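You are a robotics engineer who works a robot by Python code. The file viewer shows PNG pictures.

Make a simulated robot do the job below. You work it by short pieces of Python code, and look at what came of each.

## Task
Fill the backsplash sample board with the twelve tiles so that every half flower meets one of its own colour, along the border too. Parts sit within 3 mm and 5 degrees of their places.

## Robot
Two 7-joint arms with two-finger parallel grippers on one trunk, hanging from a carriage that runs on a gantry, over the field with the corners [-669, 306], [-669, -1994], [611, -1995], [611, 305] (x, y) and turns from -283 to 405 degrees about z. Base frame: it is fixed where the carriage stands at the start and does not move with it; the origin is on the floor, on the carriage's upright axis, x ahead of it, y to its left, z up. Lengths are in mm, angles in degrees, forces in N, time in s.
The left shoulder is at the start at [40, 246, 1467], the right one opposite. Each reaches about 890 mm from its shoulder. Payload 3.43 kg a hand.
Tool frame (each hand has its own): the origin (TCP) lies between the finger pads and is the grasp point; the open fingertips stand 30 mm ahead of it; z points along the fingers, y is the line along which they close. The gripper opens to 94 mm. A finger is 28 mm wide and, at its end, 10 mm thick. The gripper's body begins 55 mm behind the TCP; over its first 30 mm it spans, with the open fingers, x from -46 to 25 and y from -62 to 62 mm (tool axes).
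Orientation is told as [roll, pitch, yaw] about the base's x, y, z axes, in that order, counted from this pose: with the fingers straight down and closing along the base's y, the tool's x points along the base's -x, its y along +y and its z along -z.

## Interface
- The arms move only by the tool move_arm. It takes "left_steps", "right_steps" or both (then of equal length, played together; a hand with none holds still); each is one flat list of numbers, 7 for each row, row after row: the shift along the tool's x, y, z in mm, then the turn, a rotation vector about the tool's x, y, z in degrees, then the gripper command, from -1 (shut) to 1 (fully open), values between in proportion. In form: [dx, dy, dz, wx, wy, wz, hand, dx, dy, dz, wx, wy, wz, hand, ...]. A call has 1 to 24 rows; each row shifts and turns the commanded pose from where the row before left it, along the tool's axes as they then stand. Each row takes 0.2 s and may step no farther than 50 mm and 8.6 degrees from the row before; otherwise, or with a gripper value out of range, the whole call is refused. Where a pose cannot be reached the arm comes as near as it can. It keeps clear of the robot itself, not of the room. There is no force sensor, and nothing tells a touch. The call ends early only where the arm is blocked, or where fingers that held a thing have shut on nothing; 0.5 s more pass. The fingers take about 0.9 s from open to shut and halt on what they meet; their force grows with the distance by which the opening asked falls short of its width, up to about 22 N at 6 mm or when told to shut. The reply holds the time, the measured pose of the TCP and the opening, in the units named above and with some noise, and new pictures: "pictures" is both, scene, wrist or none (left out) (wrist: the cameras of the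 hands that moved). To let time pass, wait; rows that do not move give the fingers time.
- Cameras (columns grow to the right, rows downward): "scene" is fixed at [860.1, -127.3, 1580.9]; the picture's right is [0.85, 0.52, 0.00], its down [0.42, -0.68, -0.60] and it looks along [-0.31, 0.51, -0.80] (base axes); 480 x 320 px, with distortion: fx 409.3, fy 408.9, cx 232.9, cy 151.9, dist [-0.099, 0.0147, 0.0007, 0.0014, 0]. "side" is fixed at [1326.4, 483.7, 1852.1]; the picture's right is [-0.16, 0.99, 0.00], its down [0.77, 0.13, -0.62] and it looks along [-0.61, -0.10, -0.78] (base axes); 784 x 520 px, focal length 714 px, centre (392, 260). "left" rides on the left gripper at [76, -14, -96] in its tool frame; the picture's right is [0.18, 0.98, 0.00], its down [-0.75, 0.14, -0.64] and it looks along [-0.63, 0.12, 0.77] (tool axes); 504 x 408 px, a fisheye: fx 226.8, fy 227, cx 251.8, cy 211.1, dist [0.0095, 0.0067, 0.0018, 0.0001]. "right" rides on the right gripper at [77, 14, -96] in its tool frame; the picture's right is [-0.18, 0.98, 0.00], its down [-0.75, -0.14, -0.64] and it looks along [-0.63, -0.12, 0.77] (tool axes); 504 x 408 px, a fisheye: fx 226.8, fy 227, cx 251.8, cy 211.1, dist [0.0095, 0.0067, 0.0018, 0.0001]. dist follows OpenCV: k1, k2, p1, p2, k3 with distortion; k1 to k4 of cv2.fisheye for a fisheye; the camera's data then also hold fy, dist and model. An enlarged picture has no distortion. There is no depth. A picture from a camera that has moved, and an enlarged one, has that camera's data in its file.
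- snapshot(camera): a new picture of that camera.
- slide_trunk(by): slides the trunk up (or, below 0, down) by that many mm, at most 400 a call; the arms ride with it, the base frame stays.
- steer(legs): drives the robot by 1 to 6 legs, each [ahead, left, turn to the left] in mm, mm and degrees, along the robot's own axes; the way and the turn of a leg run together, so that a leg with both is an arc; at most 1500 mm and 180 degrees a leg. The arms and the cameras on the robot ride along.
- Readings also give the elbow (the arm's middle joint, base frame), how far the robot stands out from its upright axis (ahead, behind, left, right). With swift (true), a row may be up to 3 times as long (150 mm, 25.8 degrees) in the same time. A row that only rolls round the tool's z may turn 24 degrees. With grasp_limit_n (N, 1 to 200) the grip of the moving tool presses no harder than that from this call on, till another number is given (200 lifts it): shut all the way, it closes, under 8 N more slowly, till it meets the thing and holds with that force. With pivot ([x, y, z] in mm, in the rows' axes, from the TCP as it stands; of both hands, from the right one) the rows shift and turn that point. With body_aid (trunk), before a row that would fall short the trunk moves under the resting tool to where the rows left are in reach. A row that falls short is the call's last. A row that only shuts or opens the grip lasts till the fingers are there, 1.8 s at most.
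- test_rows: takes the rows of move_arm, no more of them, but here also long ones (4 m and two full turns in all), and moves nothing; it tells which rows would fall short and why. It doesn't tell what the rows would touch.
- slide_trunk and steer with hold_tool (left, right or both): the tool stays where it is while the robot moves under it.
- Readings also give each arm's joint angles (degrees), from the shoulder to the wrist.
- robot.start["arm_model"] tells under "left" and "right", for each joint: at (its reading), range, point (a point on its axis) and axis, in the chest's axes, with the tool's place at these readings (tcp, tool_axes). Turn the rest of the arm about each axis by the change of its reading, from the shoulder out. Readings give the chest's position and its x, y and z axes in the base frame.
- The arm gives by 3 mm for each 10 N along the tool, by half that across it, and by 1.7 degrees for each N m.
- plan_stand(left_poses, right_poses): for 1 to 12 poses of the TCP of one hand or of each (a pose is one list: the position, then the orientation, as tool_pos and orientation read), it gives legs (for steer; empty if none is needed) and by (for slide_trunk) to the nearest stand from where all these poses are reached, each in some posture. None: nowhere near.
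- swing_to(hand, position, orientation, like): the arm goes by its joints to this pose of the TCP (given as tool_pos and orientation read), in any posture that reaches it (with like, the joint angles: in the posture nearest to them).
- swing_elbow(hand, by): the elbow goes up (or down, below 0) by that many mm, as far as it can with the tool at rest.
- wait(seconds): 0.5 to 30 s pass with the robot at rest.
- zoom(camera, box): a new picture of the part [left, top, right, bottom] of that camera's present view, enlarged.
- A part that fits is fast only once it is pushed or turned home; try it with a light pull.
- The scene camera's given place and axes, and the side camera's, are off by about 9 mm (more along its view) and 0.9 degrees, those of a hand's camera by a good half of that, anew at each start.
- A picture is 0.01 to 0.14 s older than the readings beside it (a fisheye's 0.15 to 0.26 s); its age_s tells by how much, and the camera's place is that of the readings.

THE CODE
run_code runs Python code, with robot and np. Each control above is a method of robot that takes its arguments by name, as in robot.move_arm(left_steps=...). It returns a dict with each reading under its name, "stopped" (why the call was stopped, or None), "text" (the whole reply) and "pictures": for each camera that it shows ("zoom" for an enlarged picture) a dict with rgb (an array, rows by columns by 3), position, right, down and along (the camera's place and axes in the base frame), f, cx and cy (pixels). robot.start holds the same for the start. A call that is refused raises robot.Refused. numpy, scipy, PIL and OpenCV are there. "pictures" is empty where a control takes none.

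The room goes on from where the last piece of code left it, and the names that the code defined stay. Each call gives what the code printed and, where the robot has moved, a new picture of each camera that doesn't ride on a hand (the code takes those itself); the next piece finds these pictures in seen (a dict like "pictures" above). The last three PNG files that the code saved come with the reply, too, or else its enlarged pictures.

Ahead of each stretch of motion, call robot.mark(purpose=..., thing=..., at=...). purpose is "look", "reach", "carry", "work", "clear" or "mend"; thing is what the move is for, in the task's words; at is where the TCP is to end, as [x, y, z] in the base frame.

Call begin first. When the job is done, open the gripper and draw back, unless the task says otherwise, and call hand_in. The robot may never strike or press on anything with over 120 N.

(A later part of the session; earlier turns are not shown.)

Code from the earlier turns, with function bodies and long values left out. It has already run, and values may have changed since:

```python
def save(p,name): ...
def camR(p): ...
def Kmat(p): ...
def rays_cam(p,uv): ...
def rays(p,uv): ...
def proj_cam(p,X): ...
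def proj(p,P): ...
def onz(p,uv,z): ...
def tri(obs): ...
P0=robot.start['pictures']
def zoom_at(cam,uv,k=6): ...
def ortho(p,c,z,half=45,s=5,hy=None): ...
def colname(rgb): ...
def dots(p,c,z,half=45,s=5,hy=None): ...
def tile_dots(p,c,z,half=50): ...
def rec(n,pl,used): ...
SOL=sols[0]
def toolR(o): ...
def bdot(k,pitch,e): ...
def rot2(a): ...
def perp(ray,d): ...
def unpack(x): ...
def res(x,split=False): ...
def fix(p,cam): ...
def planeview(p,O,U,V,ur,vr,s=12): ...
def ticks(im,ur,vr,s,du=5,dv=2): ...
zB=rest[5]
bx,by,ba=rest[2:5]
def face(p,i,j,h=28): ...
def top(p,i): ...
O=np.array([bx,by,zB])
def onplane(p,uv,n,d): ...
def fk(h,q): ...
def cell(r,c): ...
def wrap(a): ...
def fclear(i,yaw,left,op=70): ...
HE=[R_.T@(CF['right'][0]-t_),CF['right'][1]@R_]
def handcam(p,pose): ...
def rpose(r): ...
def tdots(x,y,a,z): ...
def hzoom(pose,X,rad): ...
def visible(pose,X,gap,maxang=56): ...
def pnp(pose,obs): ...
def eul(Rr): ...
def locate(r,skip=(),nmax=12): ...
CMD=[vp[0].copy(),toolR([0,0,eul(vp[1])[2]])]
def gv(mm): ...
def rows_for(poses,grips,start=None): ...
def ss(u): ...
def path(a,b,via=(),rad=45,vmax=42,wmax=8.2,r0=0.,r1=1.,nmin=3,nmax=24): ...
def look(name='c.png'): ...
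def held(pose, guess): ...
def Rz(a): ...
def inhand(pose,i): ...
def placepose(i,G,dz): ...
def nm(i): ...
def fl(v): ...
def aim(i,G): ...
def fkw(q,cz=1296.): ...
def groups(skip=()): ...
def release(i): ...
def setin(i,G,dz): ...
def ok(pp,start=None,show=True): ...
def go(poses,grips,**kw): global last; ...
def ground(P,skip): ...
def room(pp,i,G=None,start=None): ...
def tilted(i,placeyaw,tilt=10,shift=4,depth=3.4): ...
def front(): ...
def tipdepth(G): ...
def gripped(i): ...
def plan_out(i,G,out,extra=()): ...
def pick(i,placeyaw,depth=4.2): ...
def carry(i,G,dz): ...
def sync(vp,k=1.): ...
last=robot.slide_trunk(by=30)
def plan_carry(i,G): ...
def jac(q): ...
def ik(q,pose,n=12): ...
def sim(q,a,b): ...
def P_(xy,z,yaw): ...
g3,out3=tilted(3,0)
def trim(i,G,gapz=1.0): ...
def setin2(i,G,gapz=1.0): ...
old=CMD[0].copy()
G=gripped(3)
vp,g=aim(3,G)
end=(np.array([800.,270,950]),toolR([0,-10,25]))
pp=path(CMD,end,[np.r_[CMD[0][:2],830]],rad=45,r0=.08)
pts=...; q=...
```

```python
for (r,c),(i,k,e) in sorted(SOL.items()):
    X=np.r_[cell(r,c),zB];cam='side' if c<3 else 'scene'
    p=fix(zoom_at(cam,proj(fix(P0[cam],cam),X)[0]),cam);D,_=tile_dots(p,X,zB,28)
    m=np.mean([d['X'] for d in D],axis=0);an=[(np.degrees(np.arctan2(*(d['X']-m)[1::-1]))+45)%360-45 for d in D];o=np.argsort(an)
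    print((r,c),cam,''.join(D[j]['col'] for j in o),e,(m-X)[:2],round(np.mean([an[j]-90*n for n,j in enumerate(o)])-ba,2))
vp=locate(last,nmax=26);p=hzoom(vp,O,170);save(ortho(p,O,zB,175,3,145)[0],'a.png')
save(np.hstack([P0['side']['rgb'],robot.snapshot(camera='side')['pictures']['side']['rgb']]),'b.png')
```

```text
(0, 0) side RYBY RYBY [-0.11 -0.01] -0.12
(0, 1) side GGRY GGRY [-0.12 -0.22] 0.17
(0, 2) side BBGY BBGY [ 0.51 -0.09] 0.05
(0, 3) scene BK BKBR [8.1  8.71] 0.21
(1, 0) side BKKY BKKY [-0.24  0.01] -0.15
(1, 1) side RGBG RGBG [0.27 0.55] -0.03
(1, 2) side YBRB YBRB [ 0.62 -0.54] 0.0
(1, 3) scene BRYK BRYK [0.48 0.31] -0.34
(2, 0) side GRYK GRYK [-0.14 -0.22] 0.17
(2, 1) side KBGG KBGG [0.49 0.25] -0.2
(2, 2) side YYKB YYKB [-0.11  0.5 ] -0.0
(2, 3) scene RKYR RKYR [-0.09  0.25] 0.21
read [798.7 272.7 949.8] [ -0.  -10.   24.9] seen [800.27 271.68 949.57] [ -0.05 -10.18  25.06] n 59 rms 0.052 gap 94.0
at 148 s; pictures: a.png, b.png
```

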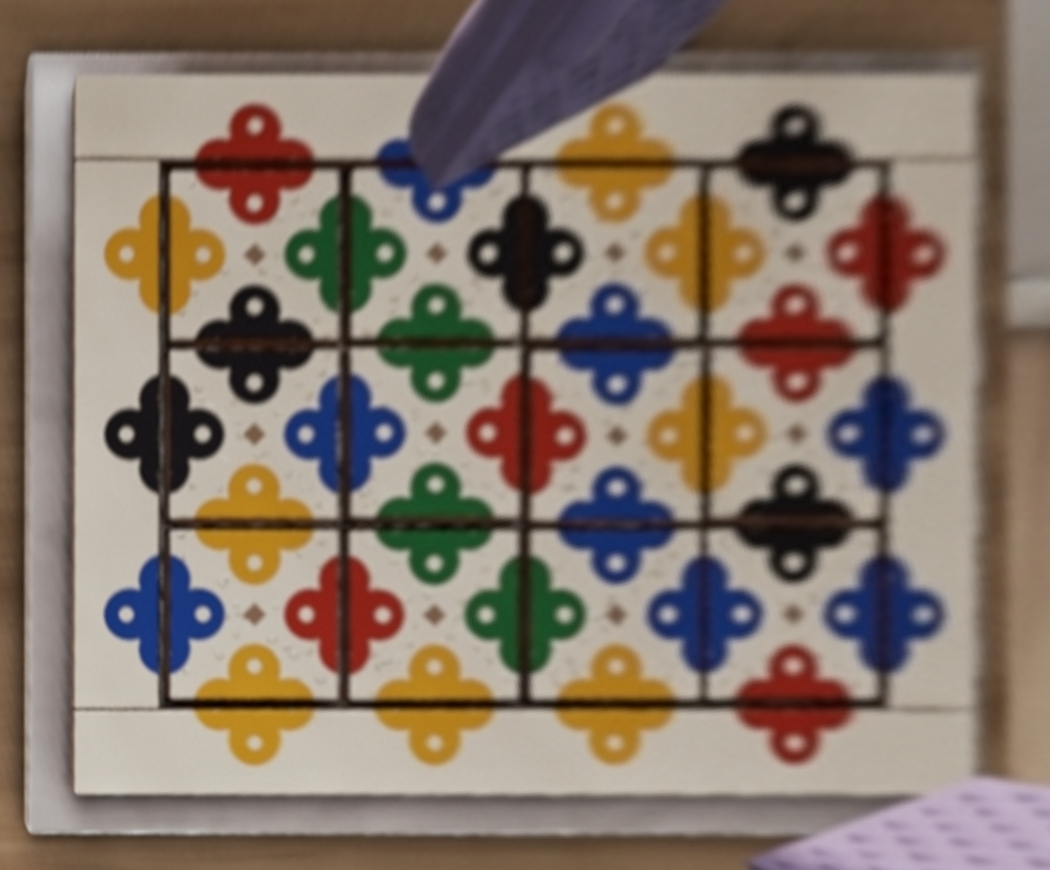

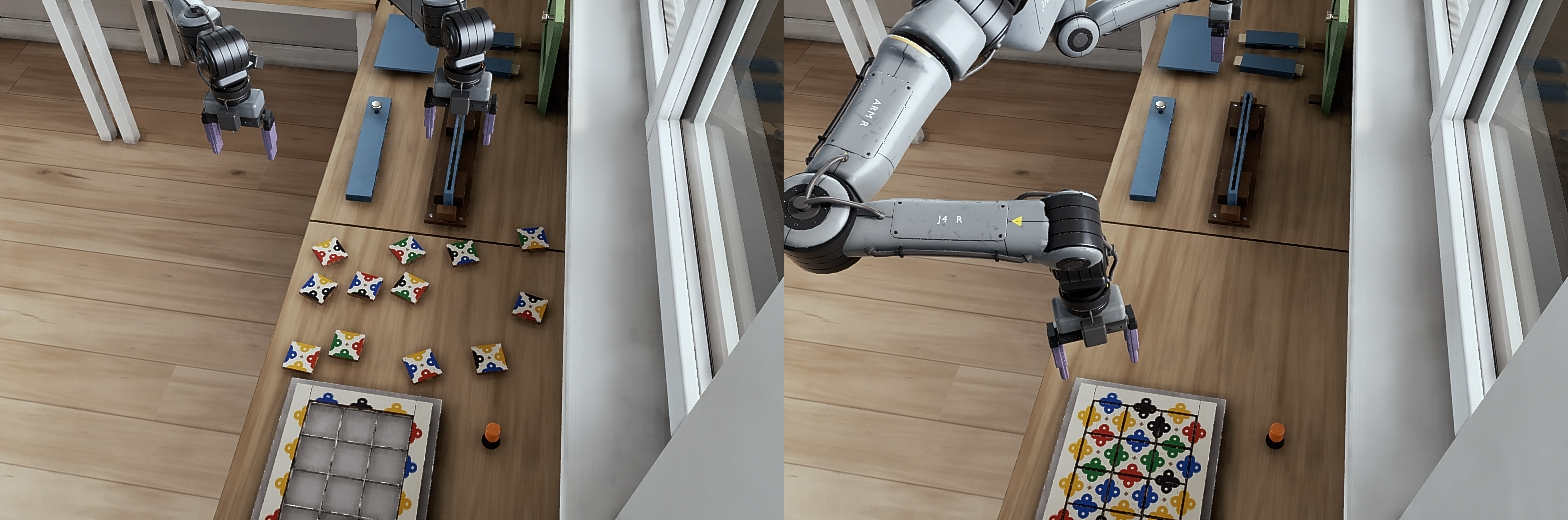

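Request:
hand_in()

```text
Handed in.
```

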